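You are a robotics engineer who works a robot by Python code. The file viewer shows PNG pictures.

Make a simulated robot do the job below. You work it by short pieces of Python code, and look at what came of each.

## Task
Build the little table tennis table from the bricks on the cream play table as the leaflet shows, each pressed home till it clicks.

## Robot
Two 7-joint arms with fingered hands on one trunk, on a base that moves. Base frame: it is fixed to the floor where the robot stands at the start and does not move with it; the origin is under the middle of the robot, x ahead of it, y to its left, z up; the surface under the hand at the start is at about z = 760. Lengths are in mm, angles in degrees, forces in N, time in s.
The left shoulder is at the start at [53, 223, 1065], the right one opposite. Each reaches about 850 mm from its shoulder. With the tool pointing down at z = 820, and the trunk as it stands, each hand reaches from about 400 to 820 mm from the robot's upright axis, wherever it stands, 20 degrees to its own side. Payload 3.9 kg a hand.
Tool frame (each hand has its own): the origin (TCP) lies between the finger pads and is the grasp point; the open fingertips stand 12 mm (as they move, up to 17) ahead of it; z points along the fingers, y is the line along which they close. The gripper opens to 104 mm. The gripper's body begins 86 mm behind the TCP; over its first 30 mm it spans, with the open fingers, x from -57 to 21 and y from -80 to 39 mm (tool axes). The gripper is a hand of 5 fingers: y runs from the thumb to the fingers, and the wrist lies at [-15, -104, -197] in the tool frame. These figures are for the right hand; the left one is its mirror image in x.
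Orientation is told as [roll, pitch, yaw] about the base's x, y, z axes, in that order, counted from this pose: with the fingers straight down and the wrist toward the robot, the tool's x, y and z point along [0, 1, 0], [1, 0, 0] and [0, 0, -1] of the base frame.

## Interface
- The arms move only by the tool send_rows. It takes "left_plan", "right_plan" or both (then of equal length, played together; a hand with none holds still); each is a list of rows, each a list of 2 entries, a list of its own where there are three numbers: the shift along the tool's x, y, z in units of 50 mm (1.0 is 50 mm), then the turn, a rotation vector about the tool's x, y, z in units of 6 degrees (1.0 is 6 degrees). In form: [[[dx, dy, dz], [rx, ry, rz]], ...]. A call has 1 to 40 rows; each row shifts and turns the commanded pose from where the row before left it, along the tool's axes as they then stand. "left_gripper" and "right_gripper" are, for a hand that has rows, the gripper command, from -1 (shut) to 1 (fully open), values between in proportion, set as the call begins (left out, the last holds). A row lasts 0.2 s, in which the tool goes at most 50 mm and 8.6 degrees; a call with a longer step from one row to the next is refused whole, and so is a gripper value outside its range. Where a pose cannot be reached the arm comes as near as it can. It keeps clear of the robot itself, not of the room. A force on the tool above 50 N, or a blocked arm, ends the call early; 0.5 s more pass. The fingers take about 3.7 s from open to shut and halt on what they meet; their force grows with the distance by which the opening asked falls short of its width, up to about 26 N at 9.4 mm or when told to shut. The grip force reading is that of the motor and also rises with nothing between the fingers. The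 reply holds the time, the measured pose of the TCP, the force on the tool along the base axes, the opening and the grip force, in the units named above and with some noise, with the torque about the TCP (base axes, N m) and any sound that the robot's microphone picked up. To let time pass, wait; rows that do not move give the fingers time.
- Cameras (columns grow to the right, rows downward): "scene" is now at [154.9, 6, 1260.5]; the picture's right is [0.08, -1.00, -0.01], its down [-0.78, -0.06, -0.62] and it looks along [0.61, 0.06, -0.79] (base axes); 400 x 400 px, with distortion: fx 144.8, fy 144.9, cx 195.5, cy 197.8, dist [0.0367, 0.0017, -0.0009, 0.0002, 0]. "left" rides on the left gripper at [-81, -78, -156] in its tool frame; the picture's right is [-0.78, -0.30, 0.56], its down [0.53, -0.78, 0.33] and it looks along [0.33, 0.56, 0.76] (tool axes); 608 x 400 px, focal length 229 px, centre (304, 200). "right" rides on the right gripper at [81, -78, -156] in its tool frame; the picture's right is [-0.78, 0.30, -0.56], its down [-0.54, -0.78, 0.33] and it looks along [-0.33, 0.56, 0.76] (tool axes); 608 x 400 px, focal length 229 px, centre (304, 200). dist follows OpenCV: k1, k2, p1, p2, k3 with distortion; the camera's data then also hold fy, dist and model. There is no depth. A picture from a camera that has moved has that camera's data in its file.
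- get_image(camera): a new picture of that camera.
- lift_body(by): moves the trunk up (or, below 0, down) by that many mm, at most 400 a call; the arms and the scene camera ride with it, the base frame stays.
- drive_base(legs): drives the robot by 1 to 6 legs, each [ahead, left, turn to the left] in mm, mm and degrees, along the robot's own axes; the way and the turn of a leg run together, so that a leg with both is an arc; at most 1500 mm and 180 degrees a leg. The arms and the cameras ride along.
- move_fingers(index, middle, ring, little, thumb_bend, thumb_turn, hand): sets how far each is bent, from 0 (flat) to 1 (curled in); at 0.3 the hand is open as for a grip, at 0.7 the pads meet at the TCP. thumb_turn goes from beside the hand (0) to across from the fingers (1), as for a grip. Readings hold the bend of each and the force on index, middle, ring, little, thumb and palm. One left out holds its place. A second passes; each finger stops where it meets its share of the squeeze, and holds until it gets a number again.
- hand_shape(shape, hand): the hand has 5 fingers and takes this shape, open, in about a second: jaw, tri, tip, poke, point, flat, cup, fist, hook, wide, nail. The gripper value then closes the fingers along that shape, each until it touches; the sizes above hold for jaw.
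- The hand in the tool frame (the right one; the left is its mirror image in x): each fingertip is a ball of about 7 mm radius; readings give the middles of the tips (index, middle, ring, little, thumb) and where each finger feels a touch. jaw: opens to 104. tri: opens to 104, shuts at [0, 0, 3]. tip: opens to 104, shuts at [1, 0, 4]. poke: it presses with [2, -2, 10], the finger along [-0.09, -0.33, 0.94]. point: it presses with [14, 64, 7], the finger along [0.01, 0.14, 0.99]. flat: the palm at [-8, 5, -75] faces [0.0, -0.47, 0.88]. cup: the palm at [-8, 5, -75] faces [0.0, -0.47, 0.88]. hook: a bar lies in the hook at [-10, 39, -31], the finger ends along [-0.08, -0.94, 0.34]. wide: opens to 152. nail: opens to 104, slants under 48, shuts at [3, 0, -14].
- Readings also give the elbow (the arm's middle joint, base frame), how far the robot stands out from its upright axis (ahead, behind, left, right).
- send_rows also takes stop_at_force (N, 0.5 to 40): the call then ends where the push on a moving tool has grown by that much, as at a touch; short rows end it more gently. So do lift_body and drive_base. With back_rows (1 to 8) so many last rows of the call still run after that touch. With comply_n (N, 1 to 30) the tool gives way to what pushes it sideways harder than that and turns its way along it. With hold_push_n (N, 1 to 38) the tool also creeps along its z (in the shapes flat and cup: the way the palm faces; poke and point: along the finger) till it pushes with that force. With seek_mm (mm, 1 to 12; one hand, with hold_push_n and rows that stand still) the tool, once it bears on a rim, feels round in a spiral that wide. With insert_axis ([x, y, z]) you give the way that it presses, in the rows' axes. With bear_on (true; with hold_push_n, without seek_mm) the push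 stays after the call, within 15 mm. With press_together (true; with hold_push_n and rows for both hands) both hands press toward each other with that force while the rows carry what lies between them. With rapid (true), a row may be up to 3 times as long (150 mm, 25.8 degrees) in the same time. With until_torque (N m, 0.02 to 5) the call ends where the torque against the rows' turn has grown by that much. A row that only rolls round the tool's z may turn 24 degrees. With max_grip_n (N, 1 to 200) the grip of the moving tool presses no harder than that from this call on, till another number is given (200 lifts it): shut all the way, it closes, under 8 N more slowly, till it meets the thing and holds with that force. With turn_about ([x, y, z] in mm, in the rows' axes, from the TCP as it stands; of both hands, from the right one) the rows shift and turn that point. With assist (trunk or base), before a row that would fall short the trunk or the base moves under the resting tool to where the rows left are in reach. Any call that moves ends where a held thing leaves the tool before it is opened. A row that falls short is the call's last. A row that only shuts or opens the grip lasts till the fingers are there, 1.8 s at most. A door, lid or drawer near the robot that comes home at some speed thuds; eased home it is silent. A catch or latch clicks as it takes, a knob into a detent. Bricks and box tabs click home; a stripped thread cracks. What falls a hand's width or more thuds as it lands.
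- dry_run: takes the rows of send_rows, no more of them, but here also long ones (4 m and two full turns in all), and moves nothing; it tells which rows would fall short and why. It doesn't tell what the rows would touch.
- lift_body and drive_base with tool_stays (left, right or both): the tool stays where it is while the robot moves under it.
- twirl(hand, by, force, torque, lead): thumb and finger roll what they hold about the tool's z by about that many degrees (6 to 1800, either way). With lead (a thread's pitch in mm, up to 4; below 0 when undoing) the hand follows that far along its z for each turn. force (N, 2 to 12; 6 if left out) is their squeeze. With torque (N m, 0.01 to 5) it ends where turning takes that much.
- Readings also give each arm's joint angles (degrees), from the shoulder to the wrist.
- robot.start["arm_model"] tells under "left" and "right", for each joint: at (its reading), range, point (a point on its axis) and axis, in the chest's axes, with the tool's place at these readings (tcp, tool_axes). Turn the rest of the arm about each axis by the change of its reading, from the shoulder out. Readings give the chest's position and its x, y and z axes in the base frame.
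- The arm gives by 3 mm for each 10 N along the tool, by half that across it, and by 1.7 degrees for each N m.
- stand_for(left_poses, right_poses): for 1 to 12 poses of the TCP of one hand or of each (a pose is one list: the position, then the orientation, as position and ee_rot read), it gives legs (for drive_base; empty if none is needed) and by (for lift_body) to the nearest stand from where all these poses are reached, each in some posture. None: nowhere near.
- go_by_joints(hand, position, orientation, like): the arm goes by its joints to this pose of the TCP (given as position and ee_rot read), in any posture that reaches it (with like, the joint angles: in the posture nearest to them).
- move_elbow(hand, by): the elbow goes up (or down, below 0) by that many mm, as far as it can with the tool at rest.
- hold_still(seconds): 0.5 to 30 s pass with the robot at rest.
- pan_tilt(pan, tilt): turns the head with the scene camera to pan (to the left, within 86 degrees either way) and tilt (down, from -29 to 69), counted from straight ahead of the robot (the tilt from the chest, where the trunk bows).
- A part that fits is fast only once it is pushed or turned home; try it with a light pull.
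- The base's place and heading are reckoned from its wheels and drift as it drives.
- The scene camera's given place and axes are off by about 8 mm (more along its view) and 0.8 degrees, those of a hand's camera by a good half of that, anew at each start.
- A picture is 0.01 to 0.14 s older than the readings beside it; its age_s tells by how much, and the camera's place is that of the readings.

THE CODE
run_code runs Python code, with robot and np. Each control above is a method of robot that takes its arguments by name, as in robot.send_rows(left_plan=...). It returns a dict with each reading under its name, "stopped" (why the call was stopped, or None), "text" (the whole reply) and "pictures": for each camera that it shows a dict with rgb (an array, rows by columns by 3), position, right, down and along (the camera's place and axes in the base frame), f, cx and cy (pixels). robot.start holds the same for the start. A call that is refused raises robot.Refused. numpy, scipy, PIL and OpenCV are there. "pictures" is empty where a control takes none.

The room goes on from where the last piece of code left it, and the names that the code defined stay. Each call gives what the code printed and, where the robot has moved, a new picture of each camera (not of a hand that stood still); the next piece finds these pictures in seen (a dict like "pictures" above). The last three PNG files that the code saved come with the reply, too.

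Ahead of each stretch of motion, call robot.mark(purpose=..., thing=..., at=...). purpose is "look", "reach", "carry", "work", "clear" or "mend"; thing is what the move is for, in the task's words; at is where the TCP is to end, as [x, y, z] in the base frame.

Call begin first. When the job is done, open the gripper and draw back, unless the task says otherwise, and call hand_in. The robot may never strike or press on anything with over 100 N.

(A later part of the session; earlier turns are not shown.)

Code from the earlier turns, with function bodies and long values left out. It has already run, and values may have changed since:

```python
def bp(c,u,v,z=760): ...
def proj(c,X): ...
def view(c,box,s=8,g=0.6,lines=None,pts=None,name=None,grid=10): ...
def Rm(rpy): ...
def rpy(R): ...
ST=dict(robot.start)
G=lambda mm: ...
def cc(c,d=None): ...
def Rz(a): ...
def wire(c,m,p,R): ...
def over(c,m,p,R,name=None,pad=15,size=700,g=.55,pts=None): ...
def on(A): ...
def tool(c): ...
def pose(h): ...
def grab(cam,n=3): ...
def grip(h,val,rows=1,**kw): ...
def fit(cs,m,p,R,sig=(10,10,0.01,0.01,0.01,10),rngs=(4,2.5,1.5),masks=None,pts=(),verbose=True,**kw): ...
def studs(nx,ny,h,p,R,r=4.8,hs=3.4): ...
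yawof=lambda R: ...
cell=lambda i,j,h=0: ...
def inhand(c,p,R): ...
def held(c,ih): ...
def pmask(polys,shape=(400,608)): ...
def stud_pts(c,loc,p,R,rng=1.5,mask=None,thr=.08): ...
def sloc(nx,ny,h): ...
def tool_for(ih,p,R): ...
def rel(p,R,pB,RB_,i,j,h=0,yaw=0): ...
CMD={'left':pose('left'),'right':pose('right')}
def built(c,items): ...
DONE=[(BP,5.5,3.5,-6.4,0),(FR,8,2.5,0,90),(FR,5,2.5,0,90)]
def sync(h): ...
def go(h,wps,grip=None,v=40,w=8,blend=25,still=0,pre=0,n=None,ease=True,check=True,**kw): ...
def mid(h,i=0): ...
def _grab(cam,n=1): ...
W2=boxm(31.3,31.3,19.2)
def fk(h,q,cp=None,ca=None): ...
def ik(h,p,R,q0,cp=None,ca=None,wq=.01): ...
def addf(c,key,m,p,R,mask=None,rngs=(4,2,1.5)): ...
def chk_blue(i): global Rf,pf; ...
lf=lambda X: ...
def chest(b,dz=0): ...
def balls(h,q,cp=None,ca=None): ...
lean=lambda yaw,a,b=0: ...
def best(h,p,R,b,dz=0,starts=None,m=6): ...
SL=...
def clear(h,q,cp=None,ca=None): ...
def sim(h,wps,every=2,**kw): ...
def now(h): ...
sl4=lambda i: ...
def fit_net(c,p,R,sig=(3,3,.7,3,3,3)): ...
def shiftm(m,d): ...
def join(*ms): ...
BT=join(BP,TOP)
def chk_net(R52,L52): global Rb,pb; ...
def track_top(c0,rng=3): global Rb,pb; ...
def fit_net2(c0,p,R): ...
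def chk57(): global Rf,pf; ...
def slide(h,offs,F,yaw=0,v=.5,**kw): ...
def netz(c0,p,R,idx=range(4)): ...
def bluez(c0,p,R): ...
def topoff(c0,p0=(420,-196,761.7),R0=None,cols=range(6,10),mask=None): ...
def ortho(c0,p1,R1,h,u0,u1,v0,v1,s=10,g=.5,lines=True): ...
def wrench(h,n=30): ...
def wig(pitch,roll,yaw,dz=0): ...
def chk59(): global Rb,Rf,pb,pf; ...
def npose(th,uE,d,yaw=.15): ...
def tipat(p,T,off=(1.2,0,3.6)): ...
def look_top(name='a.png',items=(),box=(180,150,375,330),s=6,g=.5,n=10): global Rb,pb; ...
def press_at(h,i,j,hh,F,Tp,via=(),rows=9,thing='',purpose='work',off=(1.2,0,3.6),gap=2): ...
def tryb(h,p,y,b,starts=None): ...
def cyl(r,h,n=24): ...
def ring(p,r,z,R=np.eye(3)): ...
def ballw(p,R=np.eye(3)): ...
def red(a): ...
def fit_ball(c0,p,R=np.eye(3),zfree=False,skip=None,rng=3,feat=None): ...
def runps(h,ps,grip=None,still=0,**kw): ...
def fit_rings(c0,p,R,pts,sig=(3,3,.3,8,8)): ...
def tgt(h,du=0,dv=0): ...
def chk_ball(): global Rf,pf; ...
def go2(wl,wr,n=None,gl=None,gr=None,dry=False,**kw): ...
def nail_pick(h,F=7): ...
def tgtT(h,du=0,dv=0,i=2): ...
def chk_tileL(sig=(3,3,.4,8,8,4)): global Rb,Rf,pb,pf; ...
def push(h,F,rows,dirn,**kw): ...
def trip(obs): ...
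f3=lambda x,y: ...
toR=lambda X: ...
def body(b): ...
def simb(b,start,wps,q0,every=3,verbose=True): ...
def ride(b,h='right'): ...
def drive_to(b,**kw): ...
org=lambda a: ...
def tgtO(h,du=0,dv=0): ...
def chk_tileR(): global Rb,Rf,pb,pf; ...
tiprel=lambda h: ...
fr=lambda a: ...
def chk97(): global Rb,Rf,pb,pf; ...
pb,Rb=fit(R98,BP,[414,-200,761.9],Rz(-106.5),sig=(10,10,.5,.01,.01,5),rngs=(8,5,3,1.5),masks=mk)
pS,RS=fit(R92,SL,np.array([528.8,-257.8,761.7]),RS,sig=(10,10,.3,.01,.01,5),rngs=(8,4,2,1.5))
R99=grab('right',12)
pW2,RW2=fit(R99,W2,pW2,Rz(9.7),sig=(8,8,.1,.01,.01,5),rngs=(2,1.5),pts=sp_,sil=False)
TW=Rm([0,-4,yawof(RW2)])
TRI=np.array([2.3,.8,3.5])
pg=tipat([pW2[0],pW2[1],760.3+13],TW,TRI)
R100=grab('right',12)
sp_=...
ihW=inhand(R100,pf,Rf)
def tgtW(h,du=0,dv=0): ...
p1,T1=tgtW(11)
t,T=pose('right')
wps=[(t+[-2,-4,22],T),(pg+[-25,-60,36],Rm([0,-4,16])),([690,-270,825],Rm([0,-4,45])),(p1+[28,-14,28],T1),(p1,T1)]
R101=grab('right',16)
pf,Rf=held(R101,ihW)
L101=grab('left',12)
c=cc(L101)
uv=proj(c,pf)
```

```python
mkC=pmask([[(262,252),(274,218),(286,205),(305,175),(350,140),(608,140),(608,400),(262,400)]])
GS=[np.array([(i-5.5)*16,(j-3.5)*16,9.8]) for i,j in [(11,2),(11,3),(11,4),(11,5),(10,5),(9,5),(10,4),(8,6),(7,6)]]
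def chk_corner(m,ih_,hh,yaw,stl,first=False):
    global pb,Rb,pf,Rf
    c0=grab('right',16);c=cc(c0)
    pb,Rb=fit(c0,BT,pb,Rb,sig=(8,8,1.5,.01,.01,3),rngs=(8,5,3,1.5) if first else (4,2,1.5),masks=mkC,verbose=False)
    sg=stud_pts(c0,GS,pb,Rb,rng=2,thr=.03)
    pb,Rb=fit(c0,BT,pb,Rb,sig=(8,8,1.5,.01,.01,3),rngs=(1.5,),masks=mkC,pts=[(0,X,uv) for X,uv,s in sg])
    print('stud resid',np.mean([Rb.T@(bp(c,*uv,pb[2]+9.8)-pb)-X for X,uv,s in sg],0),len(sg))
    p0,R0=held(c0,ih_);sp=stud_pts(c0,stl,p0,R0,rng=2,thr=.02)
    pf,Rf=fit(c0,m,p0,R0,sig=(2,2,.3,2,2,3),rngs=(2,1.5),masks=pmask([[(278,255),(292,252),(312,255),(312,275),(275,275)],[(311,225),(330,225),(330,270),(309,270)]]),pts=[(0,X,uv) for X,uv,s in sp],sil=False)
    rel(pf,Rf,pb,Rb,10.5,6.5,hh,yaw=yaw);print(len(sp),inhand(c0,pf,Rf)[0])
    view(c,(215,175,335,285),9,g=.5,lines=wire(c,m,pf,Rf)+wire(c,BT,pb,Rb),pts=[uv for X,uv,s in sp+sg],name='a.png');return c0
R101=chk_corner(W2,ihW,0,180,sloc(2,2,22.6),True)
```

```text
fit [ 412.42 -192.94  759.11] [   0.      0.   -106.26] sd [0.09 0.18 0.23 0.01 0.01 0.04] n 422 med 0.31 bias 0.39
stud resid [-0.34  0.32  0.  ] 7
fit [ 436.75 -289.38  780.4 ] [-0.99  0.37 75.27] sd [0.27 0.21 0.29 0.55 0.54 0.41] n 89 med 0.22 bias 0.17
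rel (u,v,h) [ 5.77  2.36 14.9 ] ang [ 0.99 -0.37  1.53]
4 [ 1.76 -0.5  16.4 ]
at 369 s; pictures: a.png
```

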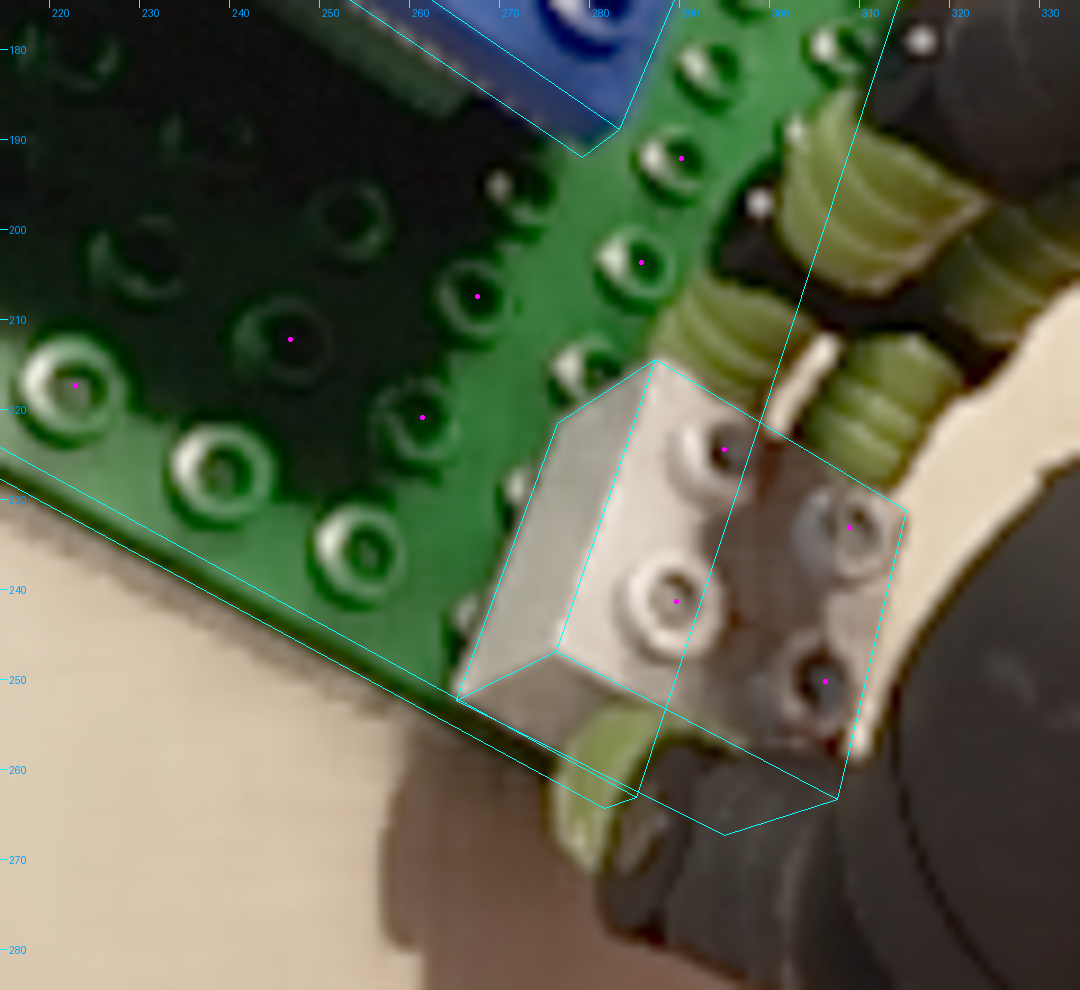

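```python
p,R=fit(R101,BT,pb,Rb,sig=(8,8,3,1.5,1.5,3),rngs=(3,2,1.5),masks=mkC)
rel(pf,Rf,p,R,10.5,6.5,0,yaw=180);print(p+R@[80,48,6.4])
p,R=fit(R101,BT,[pb[0],pb[1],761.7],Rb,sig=(8,8,.1,1.5,1.5,3),rngs=(3,2,1.5),masks=mkC)
rel(pf,Rf,p,R,10.5,6.5,0,yaw=180);print(p+R@[80,48,6.4])
over(R101,BT,p,R,name='a.png',size=1100)
```

```text
fit [ 412.82 -192.07  755.94] [   0.5    -1.37 -106.23] sd [0.11 0.24 0.31 0.07 0.07 0.05] n 413 med 0.16 bias 1.08
rel (u,v,h) [ 7.3   2.37 15.54] ang [0.53 1.02 1.49]
[ 436.54 -282.1   764.67]
fit [ 412.15 -194.28  761.67] [   0.7    -2.62 -105.99] sd [0.07 0.08 0.09 0.07 0.07 0.05] n 456 med 0.15 bias 0.09
rel (u,v,h) [5.41 2.02 7.82] ang [0.35 2.27 1.23]
[ 436.29 -284.    772.32]
at 369 s; pictures: a.png
```

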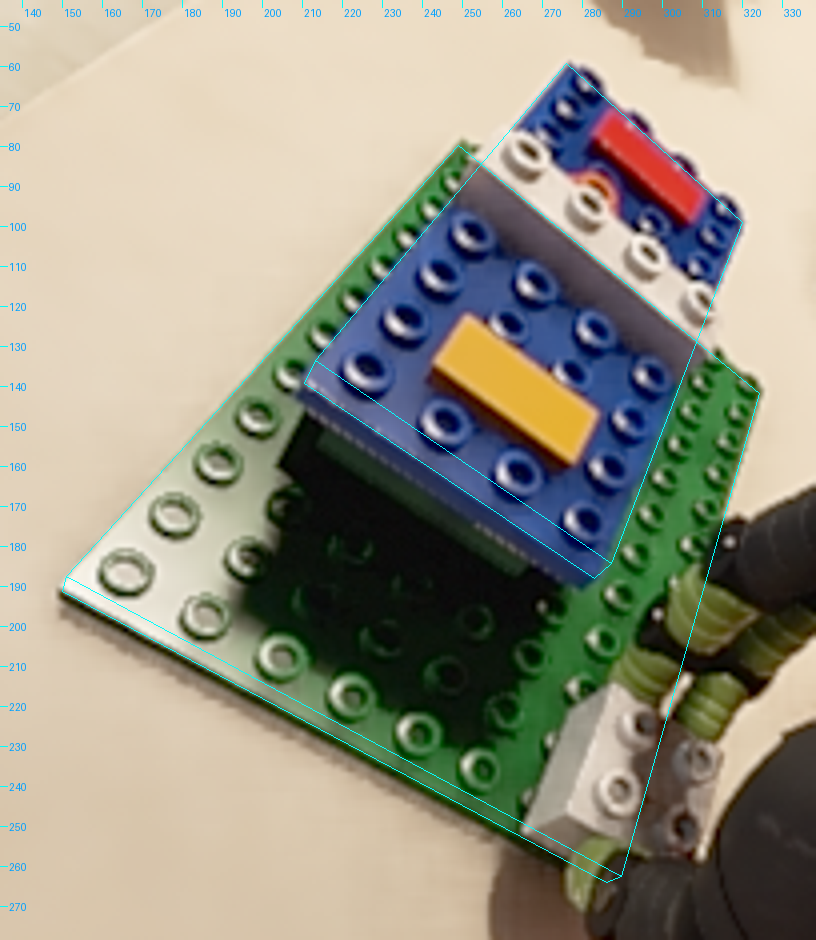

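```python
ihW=inhand(R101,pf,Rb@Rz(181.3))
r=go('right',[tgtW(8.5,1.1,-.9),tgtW(3.5,1.1,-.9)],v=4,blend=.5,ease=False,stop_at_force=2)
R102=chk_corner(W2,ihW,0,180,sloc(2,2,22.6))
ortho(R102,pb,Rb,9.8,30,110,0,80,11,.5).save('b.png')
```

```text
t 370.6 | pos [436.4, -283.6, 788.4] rot [-0.2, -4.3, 72.6] F [0.8, 0.0, 2.0] T [-0.01, 0.03, 0.03] gap 24.7 gf 22.1 ff [10.2, 10.5, 0.1, 0.1, 20.7, 0.0]
   >> stopped in row 4 (right hand): the force on the tool changed by as much as was asked; the commanded pose now lies on the row's line, as far along as the tool got
   err [-0.05  1.66  0.55]
fit [ 412.19 -193.3   760.34] [   0.     -0.01 -106.15] sd [0.08 0.14 0.19 0.01 0.01 0.04] n 463 med 0.28 bias 0.11
stud resid [-0.36  0.31 -0.01] 9
fit [ 434.88 -282.44  772.08] [-0.85  0.85 74.54] sd [0.28 0.22 0.29 0.59 0.53 0.41] n 87 med 0.20 bias 0.25
rel (u,v,h) [-0.69 -1.41  5.33] ang [ 0.84 -0.85  0.69]
4 [ 1.86 -0.57 16.32]
at 371 s; pictures: scene, right, a.png, b.png
```

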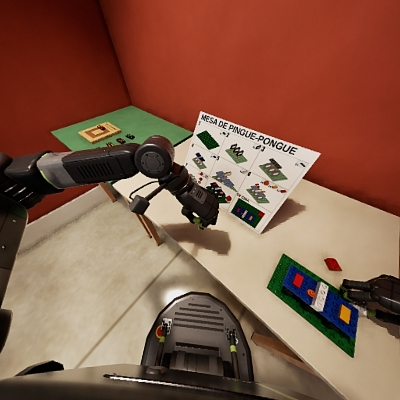

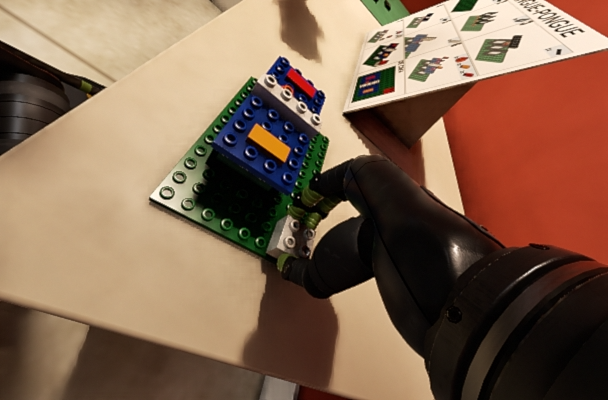

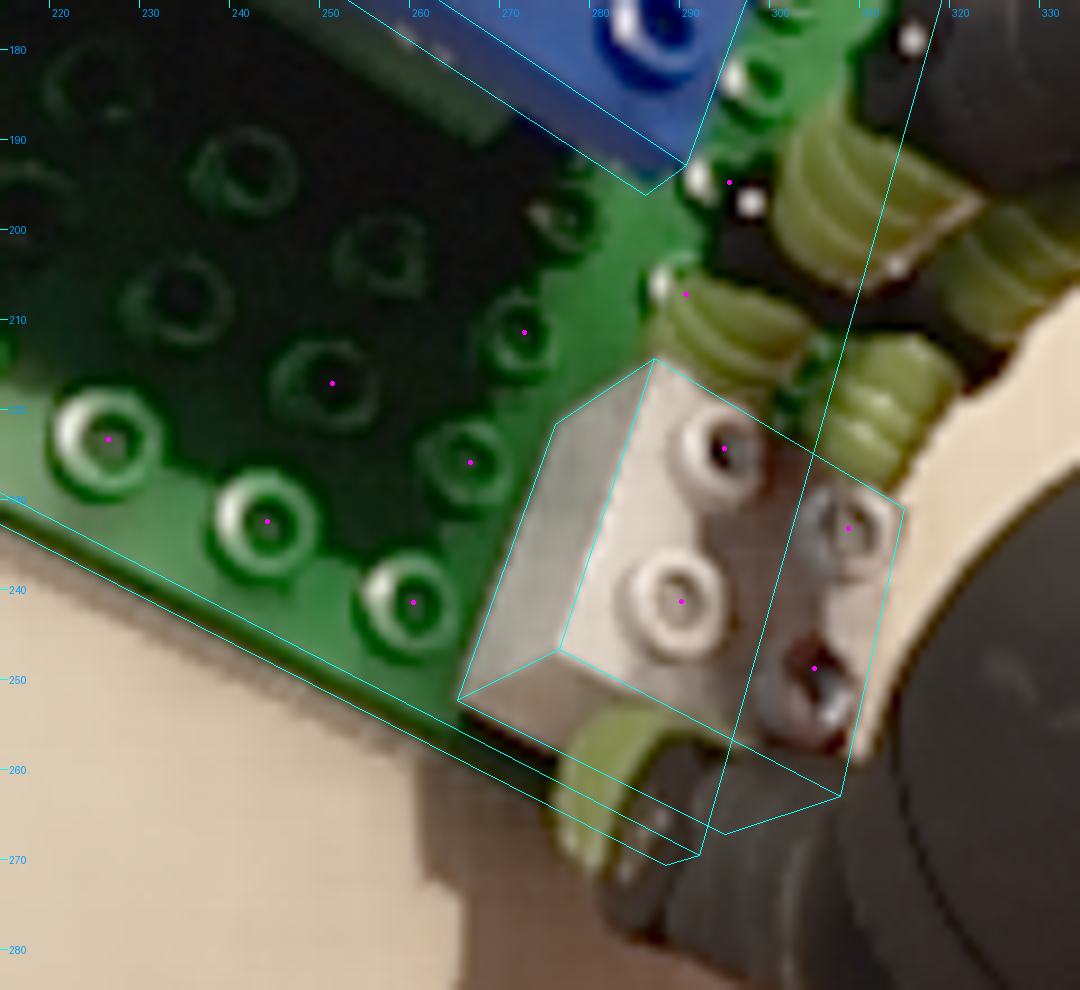

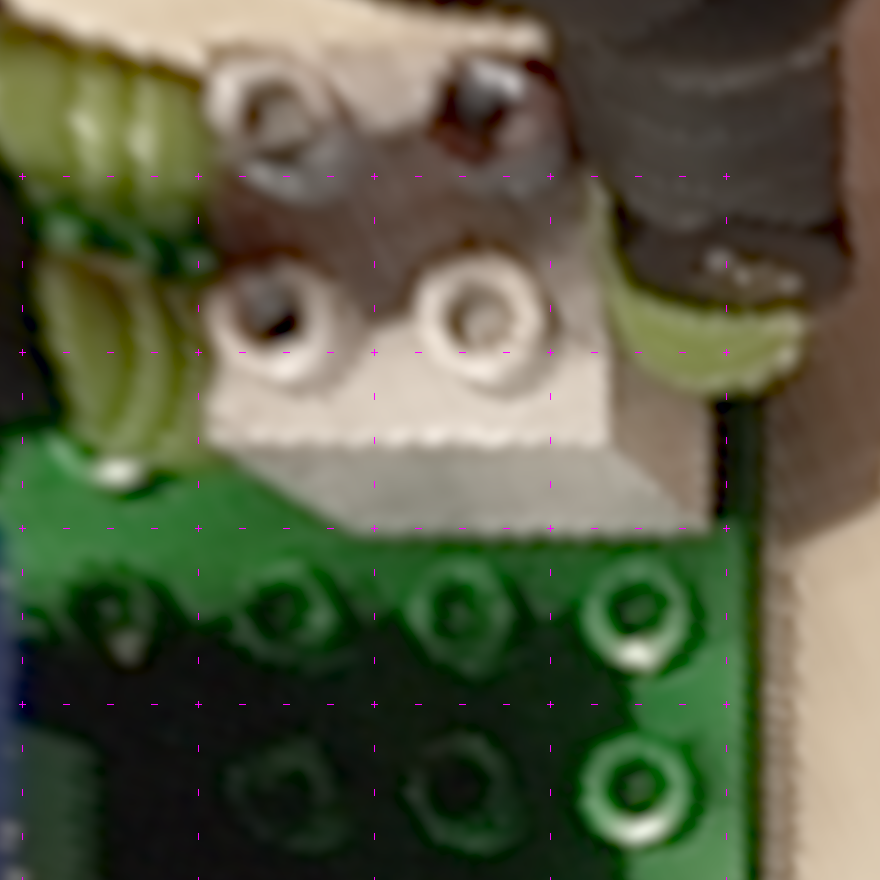

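```python
t,T=pose('right');sync('right');e=t-CMD['right'][0];d=Rb@[1.3,1.0,0]-.4*np.r_[e[:2],0]
r=go('right',[(t+d*.5+[0,0,.8],T),(t+d+[0,0,.6],T),(t+d+[0,0,-1.5],T)],v=2.2,blend=.1,ease=False,stop_at_force=2)
R103=chk_corner(W2,ihW,0,180,sloc(2,2,22.6))
ortho(R103,pb,Rb,9.8,30,110,0,80,11,.5).save('b.png')
```

```text
t 371.6 | pos [437.1, -286.4, 788.0] rot [-0.2, -4.3, 72.6] F [-0.2, -1.4, 0.9] T [0.0, -0.01, -0.01] gap 24.5 gf 21.9 ff [10.2, 10.3, 0.0, 0.0, 20.8, 0.0]
   err [ 0.08 -0.61  1.1 ]
fit [ 412.46 -194.    759.75] [   0.01   -0.01 -106.17] sd [0.09 0.18 0.22 0.01 0.01 0.04] n 435 med 0.21 bias 0.30
stud resid [-0.33  0.24 -0.01] 2
fit [ 435.57 -285.49  771.77] [-1.53  0.84 74.59] sd [0.26 0.21 0.29 0.57 0.49 0.41] n 85 med 0.19 bias 0.13
rel (u,v,h) [ 1.43 -0.32  5.61] ang [ 1.52 -0.84  0.77]
4 [ 1.79 -0.8  16.21]
at 372 s; pictures: scene, a.png, b.png
```

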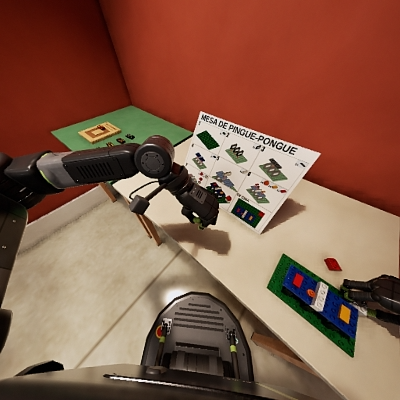

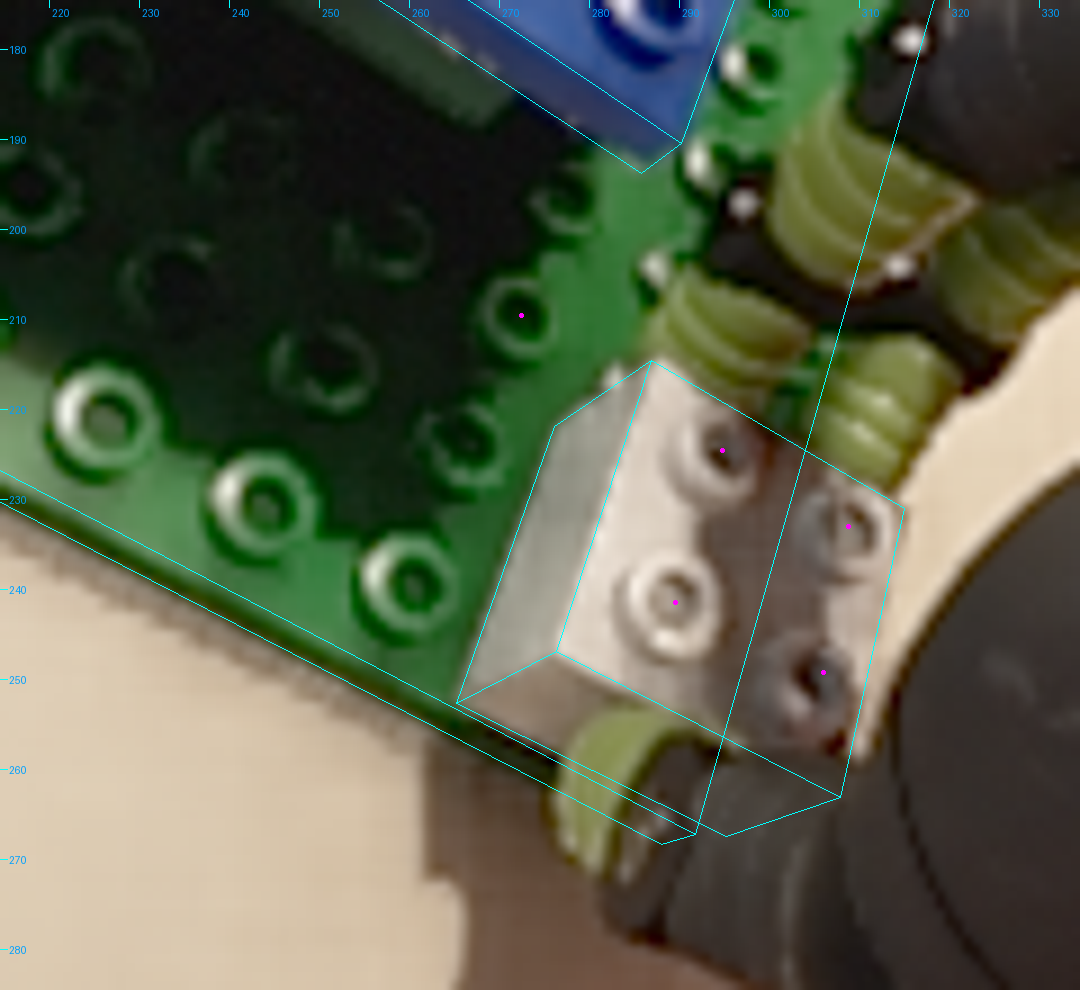

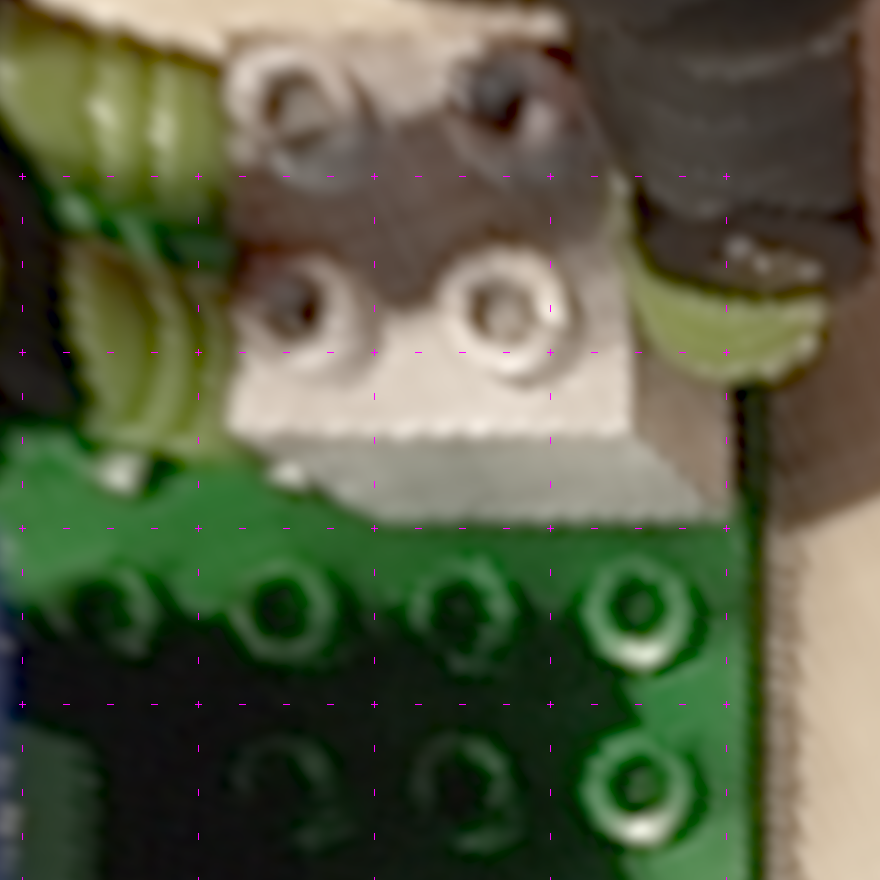

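```python
t,T=pose('right')
robot.mark(purpose='work',thing='white 2x2 brick',at=[float(x) for x in t-[0,0,3.4]])
r=push('right',22,6,(-.06,0,-1))
print(ST['right_touch'])
R104=chk_corner(W2,ihW,0,180,sloc(2,2,22.6))
ortho(R104,pb,Rb,6.4,30,110,0,80,11,.5).save('b.png')
```

```text
t 372.9 | pos [438.3, -285.0, 782.3] rot [-0.3, -4.3, 72.5] F [1.1, -2.6, 20.5] T [-0.08, 0.04, 0.02] gap 25.9 gf 21.9 ff [10.4, 11.1, 0.1, 0.1, 24.5, 0.1]
   >> heard: click
[[9.2, 15.0, 2.9], [-8.6, 16.0, 3.0], None, None, [-1.1, -16.3, 2.8]]
fit [ 416.66 -190.98  756.61] [   0.01   -0.   -106.78] sd [0.12 0.22 0.27 0.01 0.01 0.08] n 289 med 0.54 bias 0.45
stud resid [-0.28 -0.17 -0.  ] 2
fit [ 438.16 -283.47  766.11] [-1.18 -1.02 74.91] sd [0.29 0.23 0.29 0.56 0.53 0.38] n 84 med 0.10 bias 0.54
rel (u,v,h) [ 2.34 -0.71  3.09] ang [1.17 1.02 1.69]
2 [ 0.68  0.2  16.25]
at 373 s; pictures: scene, right, a.png, b.png
```

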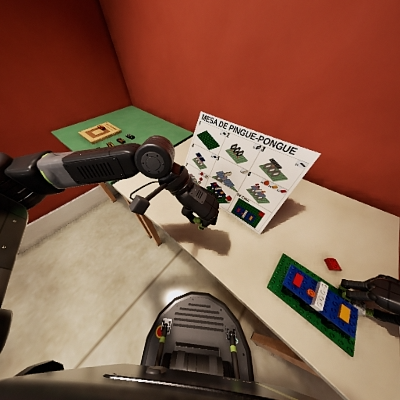

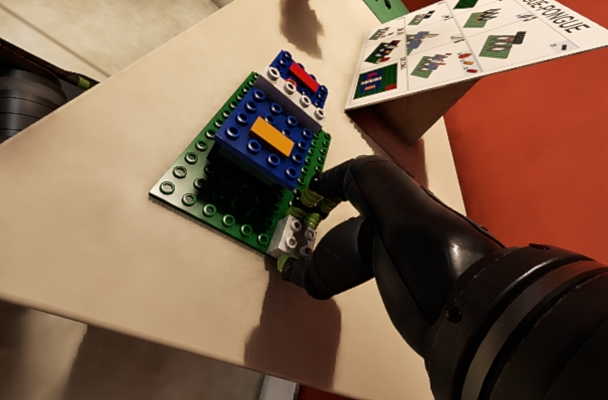

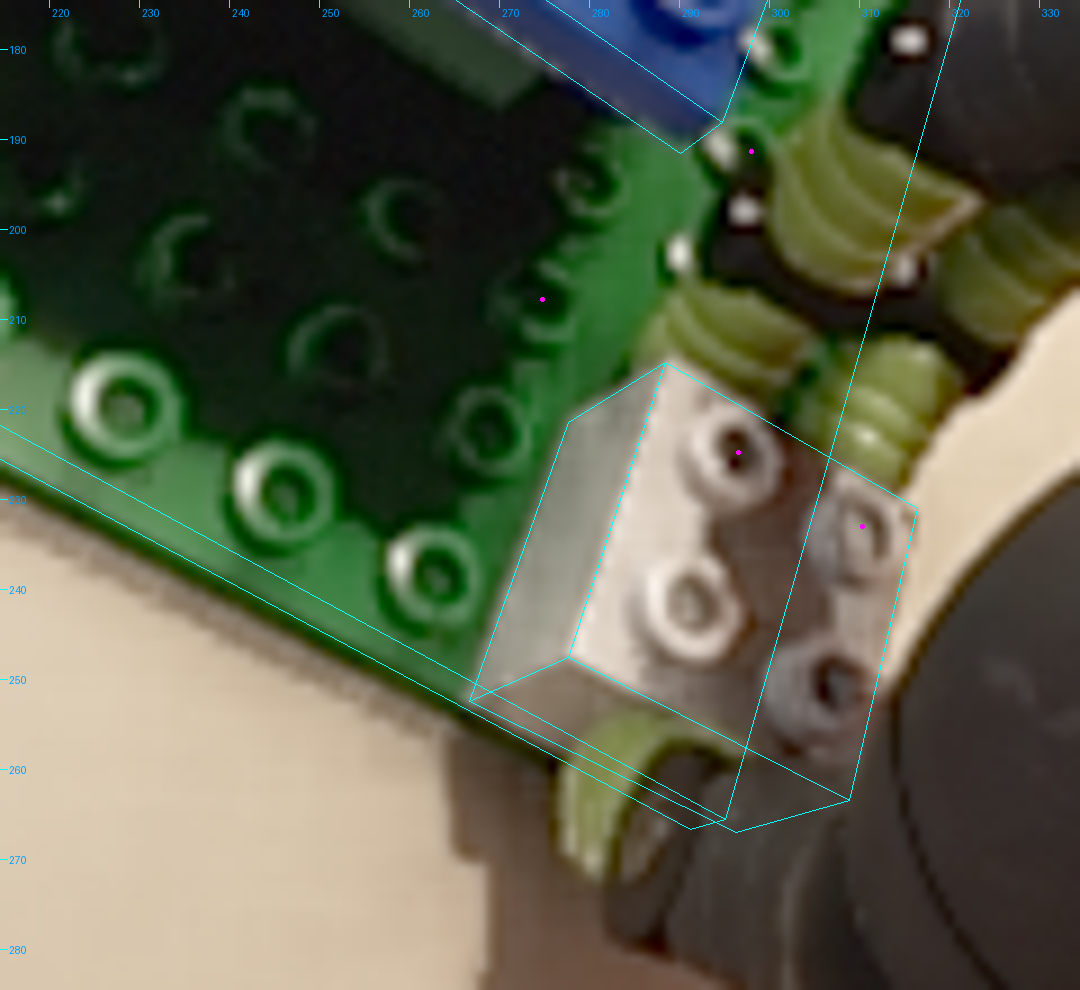

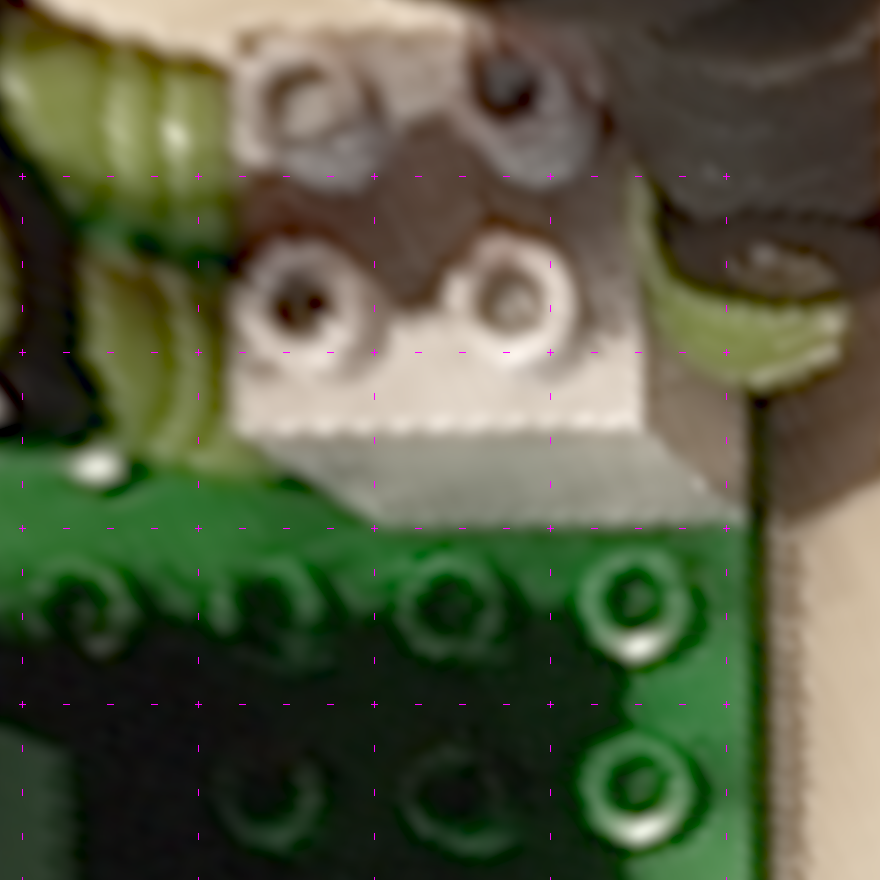

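```python
DONE.append((W2,10.5,6.5,0,0))
t,T=pose('right')
robot.mark(purpose='clear',thing='white 2x2 brick',at=[float(x) for x in t+[0,0,30]])
go('right',[(t+[0,0,1.8],T)],n=2,ease=False)
r=grip('right',G(46))
print(SL[0],yawof(RS))
TS=Rm([-5,0,yawof(RS)+180]);TRI=np.array([1.7+2.5,.8,3.5])
pS=np.array([528.6,-259.5,761.7])
pg=tipat([pS[0],pS[1],760.3+10.5],TS,TRI)
t,T=pose('right')
wps=[(t+[4,-1,28],T),(t+[50,5,38],Rm([-2,-2,130])),(pg+[0,0,30],TS),(pg,TS)]
sim('right',wps)
R105=grab('right',12);c=cc(R105)
pb,Rb=fit(R105,BT,[413,-194,760.3],Rz(-106.2),sig=(8,8,1,.01,.01,3),rngs=(5,3,1.5),masks=mkC)
view(c,(215,175,335,285),9,g=.5,lines=built(c,DONE[-1:])+wire(c,BT,pb,Rb),name='a.png')
```

```text
t 373.7 | pos [438.1, -285.4, 783.5] rot [-0.1, -4.1, 72.6] F [-0.9, -0.3, 2.6] T [-0.04, 0.04, 0.02] gap 25.3 gf 22.2 ff [9.7, 10.3, 0.0, 0.1, 20.6, 0.1]
   err [-0.2 -0.4 -0.6]
t 375.2 | pos [438.0, -285.1, 783.7] rot [-0.2, -4.2, 72.6] F [-0.1, -0.5, -0.2] T [0.02, -0.01, 0.02] gap 46.0 gf 0.0 ff [0.0, 0.1, 0.0, 0.0, 0.0, 0.0]
   tips [[8.8, 29.6, 3.8], [-9.7, 30.3, 3.9], [0.7, -31.2, 2.6]]
[[-15.65 -15.65   0.  ]
 [ 15.65 -15.65   0.  ]
 [ 15.65  15.65   0.  ]
 [-15.65  15.65   0.  ]
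 [-15.65 -15.65   3.4 ]
 [ 15.65 -15.65   3.4 ]
 [ 15.65  15.65  19.2 ]
 [-15.65  15.65  19.2 ]
 [-15.65   0.    19.2 ]
 [ 15.65   0.    19.2 ]] 23.62159874111332
[ 438. -285.  784.] [  82.  124. -103.  129.  125.  -42.  -75.] e0 leaf 225 hand wall 369 wrist elbow [ 166. -505. 1110.]
[ 450. -285.  812.] [ 83. 122. -96. 127. 128. -51. -76.] e0 leaf 220 hand wall 344 wrist elbow [ 177. -507. 1107.]
[ 460. -284.  816.] [ 84. 115. -94. 121. 129. -62. -86.] e0 leaf 211 hand wall 306 wrist elbow [ 215. -511. 1095.]
[ 473. -282.  818.] [ 85. 107. -91. 116. 129. -73. -94.] e0 leaf 200 hand wall 270 wrist elbow [ 256. -509. 1085.]
[ 485. -279.  818.] [  86.  100.  -90.  112.  127.  -82. -103.] e0 leaf 190 hand wall 241 wrist elbow [ 297. -502. 1076.]
[ 495. -275.  817.] [  86.   93.  -89.  108.  125.  -91. -112.] e0 leaf 181 hand wall 221 wrist elbow [ 332. -492. 1068.]
[ 503. -270.  815.] [  86.   88.  -89.  106.  122.  -98. -122.] e0 leaf 168 wrist wall 209 wrist elbow [ 362. -479. 1061.]
[ 512. -265.  811.] [  87.   82.  -89.  105.  117. -104. -131.] e0 leaf 133 wrist wall 205 wrist elbow [ 388. -465. 1056.]
[ 519. -261.  807.] [  87.   78.  -89.  105.  112. -109. -142.] e0 leaf 101 wrist wall 210 wrist elbow [ 408. -451. 1051.]
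[ 528. -256.  792.] [  86.   74.  -90.  105.  106. -110. -151.] e0 leaf 75 wrist wall 204 cam elbow [ 426. -438. 1045.]
[ 528. -256.  775.] [  85.   73.  -91.  105.  104. -108. -152.] e0 leaf 75 wrist wall 204 cam elbow [ 428. -436. 1041.]
every row is in reach
fit [ 413.7  -190.46  757.23] [  -0.      0.   -106.11] sd [0.1  0.19 0.25 0.01 0.01 0.04] n 369 med 0.27 bias 0.74
at 375 s; pictures: scene, right, a.png
```

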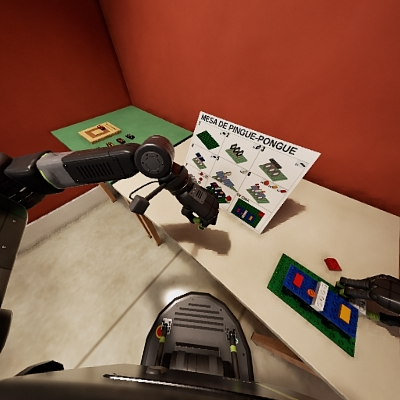

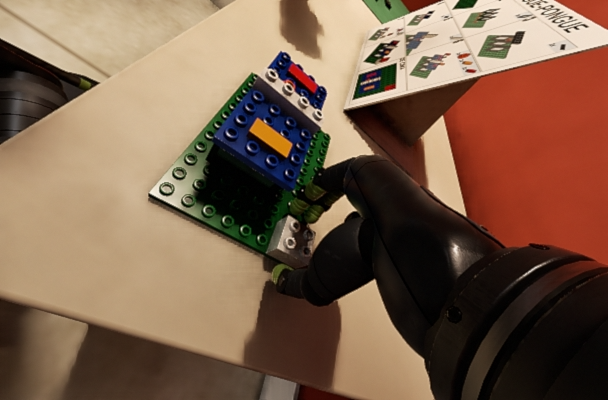

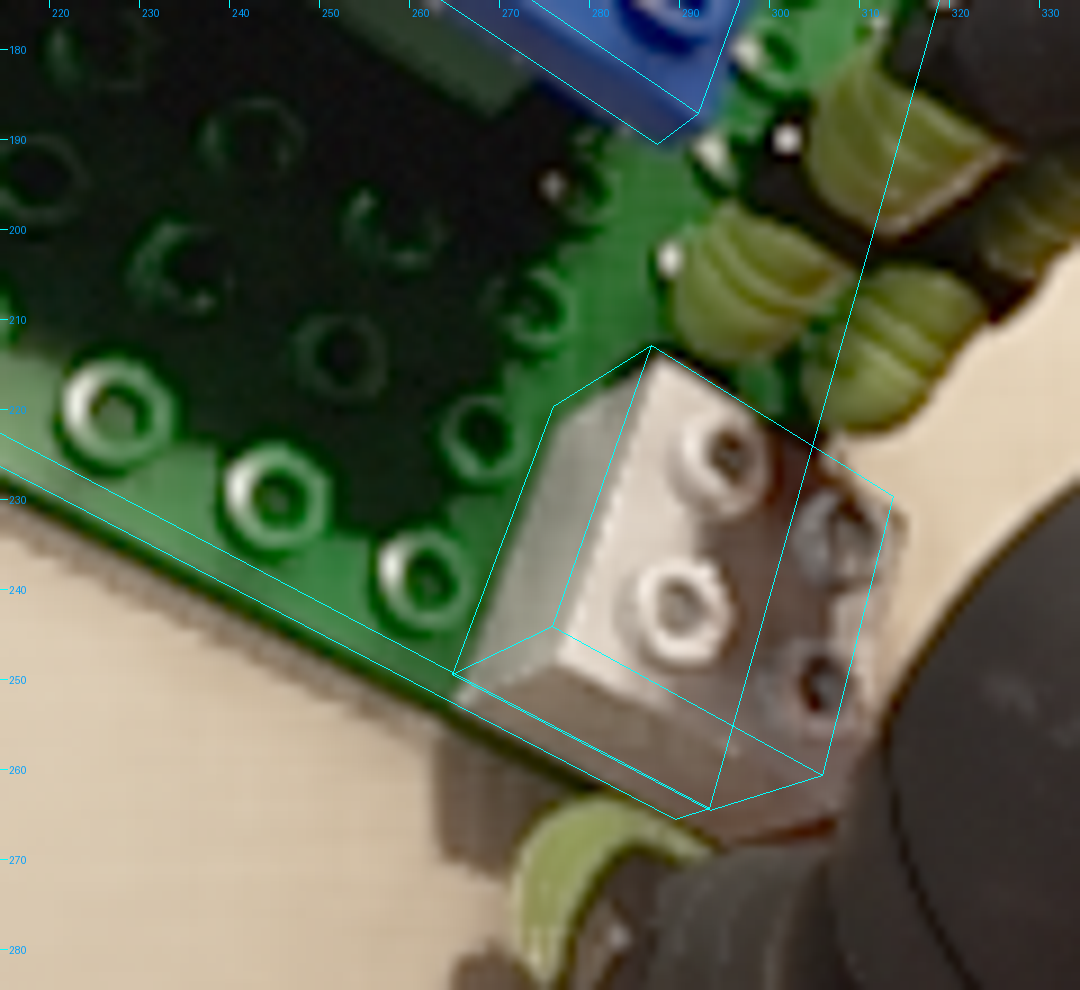

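```python
pb=np.array([414.,-194,760.5]);Rb=Rz(-106.2)
robot.mark(purpose='reach',thing='red 2x2 slope',at=[float(x) for x in pg])
go('right',wps[:2]+[(pg+[0,0,24],TS)],blend=14)
R106=grab('right',12);c=cc(R106)
pS,RS=fit(R106,SL,pS,RS,sig=(10,10,.1,.01,.01,5),rngs=(6,4,2,1.5),feat=lambda a:red(a)*200,masks=pmask([[(270,262),(310,262),(310,300),(270,300)]]))
view(c,(225,180,335,300),8,g=.5,lines=wire(c,SL,pS,RS),name='a.png')
```

```text
t 380.0 | pos [527.7, -255.0, 798.8] rot [-5.4, 0.2, -156.4] F [-1.1, 0.6, 1.1] T [0.01, -0.03, 0.01] gap 46.0 gf 0.1 ff [0.0, 0.0, 0.0, 0.0, 0.0, 0.1]
   err [-0.08  0.63  0.15]
fit [ 530.04 -260.98  761.69] [ 0.   -0.   23.22] sd [0.14 0.1  0.1  0.01 0.01 0.61] n 74 med 0.21 bias -0.59
at 380 s; pictures: scene, right, a.png
```

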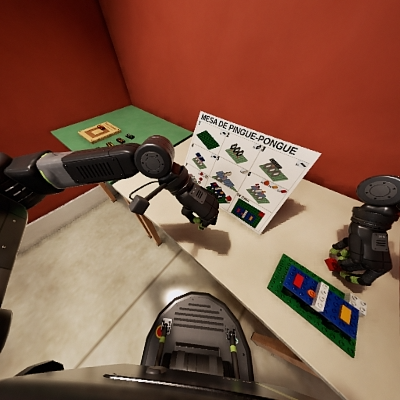

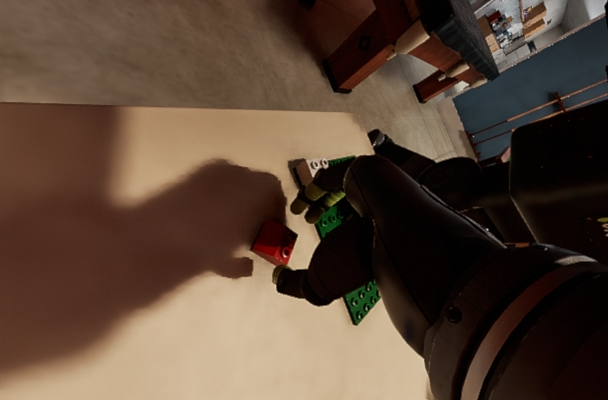

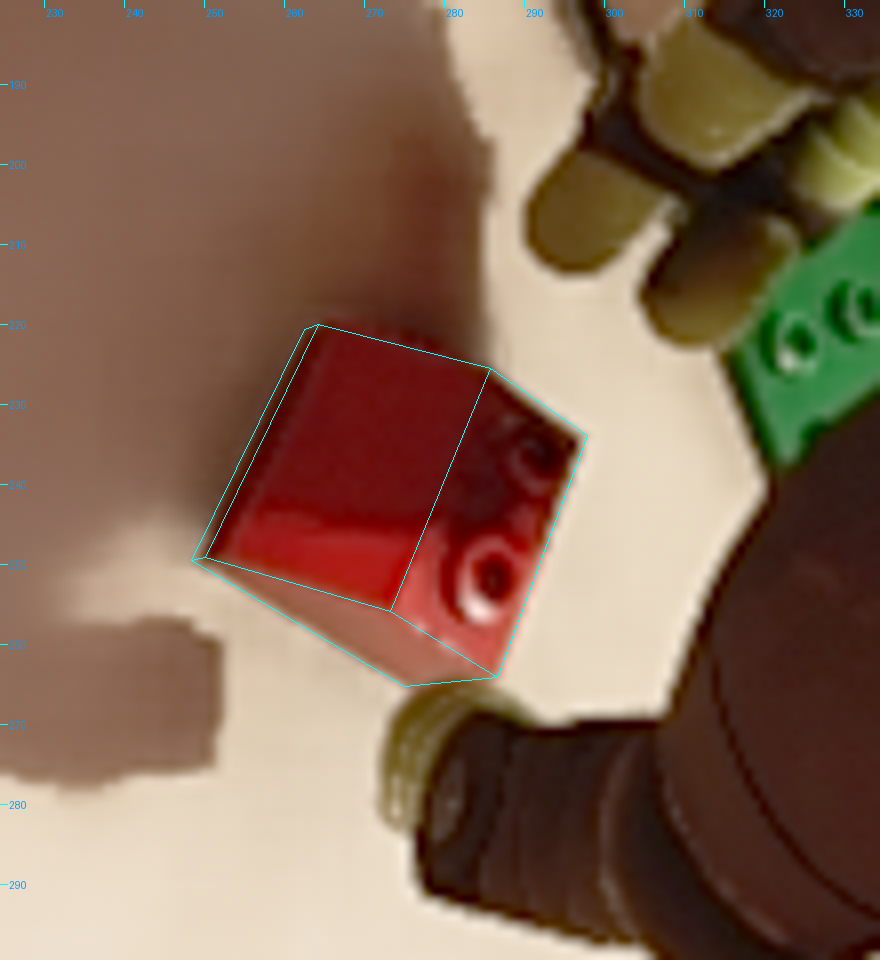

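```python
SL[0][4:6,2]=6.4
TS=Rm([-5,0,yawof(RS)+180]);TRI=np.array([1.4+2.,.5,3.5])
pg=tipat([pS[0],pS[1],760.3+11],TS,TRI)
go('right',[(pg+[0,0,17],TS),(pg,TS)],v=12,blend=4)
r=grip('right',-1,max_grip_n=22)
R107=grab('right',12);c=cc(R107);print(ST['right_touch'])
mkS=pmask([[(276,255),(292,250),(312,253),(312,290),(272,290)],[(311,225),(330,225),(330,270),(309,270)]])
pf,Rf=fit(R107,SL,pS,RS,sig=(4,4,.3,1.5,1.5,3),rngs=(3,2,1.5),masks=mkS,feat=lambda a:red(a)*200)
ihS=inhand(R107,pf,Rf);print(ihS[0])
view(c,(235,180,345,300),8,g=.5,lines=wire(c,SL,pf,Rf),name='a.png')
```

```text
t 381.2 | pos [530.1, -258.7, 775.2] rot [-5.0, 0.0, -156.8] F [0.0, 0.1, 0.8] T [-0.01, 0.0, 0.01] gap 46.0 gf 0.0 ff [0.0, 0.0, 0.0, 0.1, 0.0, 0.1]
   err [ 0.82 -0.75  0.12]
t 383.0 | pos [529.9, -258.6, 775.6] rot [-5.0, 0.1, -156.8] F [1.0, 0.1, 0.4] T [-0.02, 0.03, -0.05] gap 23.1 gf 21.9 ff [11.2, 9.4, 0.1, 0.0, 20.4, 0.0]
   tips [[9.3, 16.6, 3.6], [-9.1, 17.7, 3.7], [0.1, -22.7, 2.2]]
[[8.7, 13.1, 3.6], [-8.6, 14.3, 4.4], None, None, [-0.5, -18.2, 3.5]]
fit [ 530.87 -259.58  761.63] [-0.55 -0.98 29.41] sd [0.36 0.3  0.3  1.35 1.43 1.05] n 40 med 0.31 bias -0.48
[ 2.49 -0.48 13.81]
at 383 s; pictures: scene, right, a.png
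```

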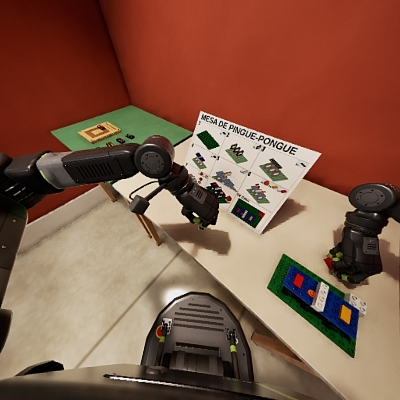

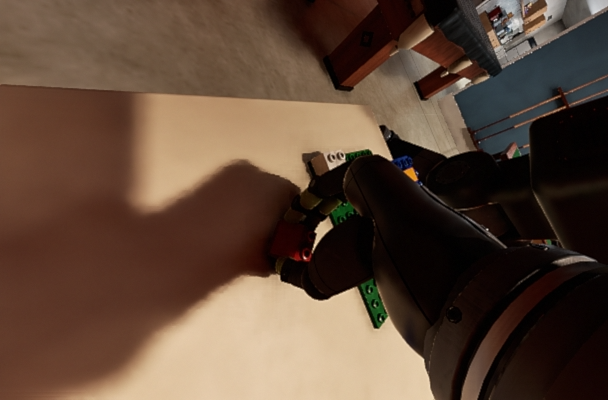

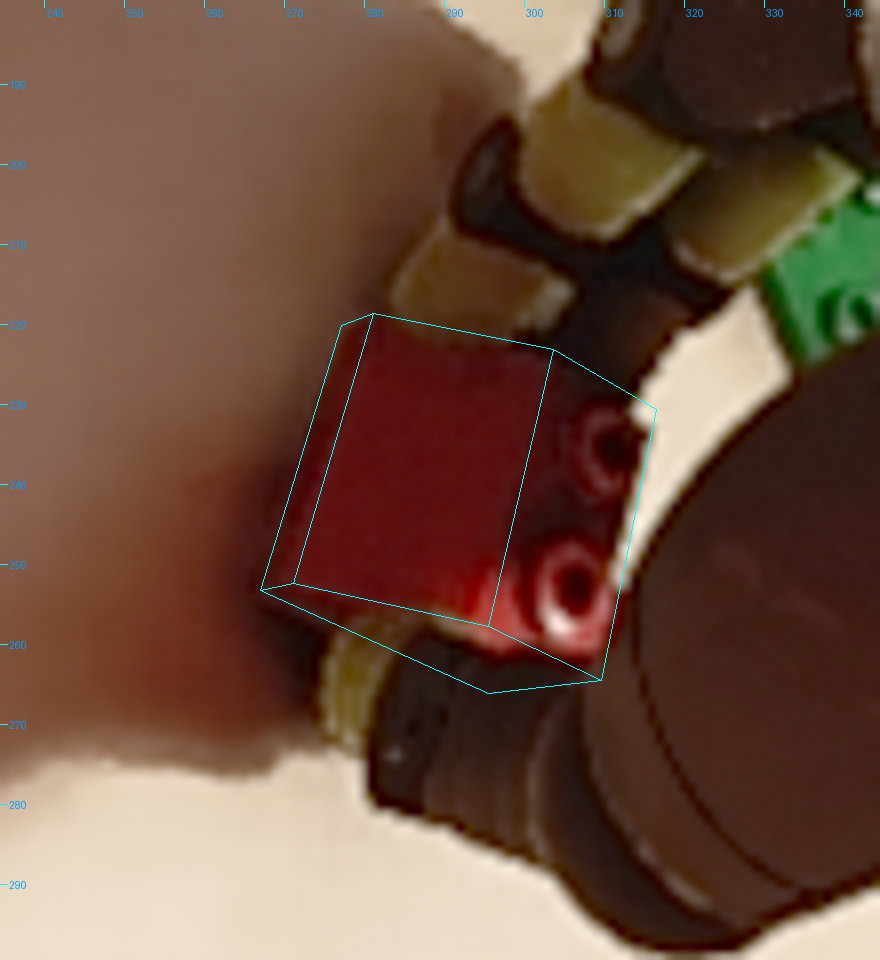

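```python
t,T=pose('right')
ihS=(np.array([2.8,-2,13.8]),T.T@Rz(27.5))
def tgtS(h,du=0,dv=0): return tool_for(ihS,cell(10.5,6.5,19.2+h)+Rb@[du,dv,0],Rb)
p1,T1=tgtS(13);print(p1,rpy(T1))
robot.mark(purpose='carry',thing='red 2x2 slope',at=[float(x) for x in tgtS(1.5)[0]])
wps=[(t+[0,0,20],T),([492,-282,818],Rm([-5,0,125])),(p1+[10,-3,5],Rm([-5,0,78])),(p1,T1)]
sim('right',wps,every=4)
go('right',wps,blend=12)
R108=grab('right',16);c=cc(R108);print(ST['right_touch'])
pf,Rf=held(R108,ihS)
view(c,(215,175,335,295),9,g=.5,lines=wire(c,SL,pf,Rf)+wire(c,BT,pb,Rb)+built(c,DONE[-1:]),name='a.png')
view(c,(215,175,335,295),9,g=.5,name='b.png')
```

```text
[ 439.97 -282.87  813.09] [-5.   0.1 69.5]
[ 529. -258.  775.] [  84.   74.  -90.  104.  104. -108. -153.] e0 leaf 78 wrist wall 202 cam elbow [ 426. -436. 1041.]
[ 518. -266.  802.] [  85.   81.  -88.  105.  114. -104. -137.] e0 leaf 125 wrist wall 205 wrist elbow [ 394. -460. 1054.]
[ 504. -274.  811.] [  85.   92.  -88.  107.  122.  -91. -118.] e0 leaf 179 hand wall 217 wrist elbow [ 341. -487. 1067.]
[ 486. -281.  816.] [  84.  105.  -90.  115.  126.  -75. -100.] e0 leaf 194 hand wall 261 wrist elbow [ 271. -506. 1084.]
[ 460. -285.  818.] [ 83. 119. -92. 127. 123. -55. -79.] e0 leaf 212 hand wall 334 wrist elbow [ 191. -507. 1106.]
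[ 440. -283.  813.] [ 78. 128. -95. 136. 116. -40. -62.] e0 leaf 222 hand wall 389 wrist elbow [ 148. -496. 1130.]
every row is in reach
t 387.9 | pos [439.0, -282.1, 813.4] rot [-4.8, -0.2, 69.8] F [0.1, -0.5, 0.1] T [0.0, -0.01, 0.0] gap 22.9 gf 21.5 ff [11.9, 8.9, 0.1, 0.1, 20.9, 0.1]
   err [-0.97  0.77  0.31]
[[8.7, 12.2, 3.8], [-8.4, 13.0, 3.3], None, None, [1.9, -18.4, 3.2]]
at 388 s; pictures: scene, right, a.png, b.png
```

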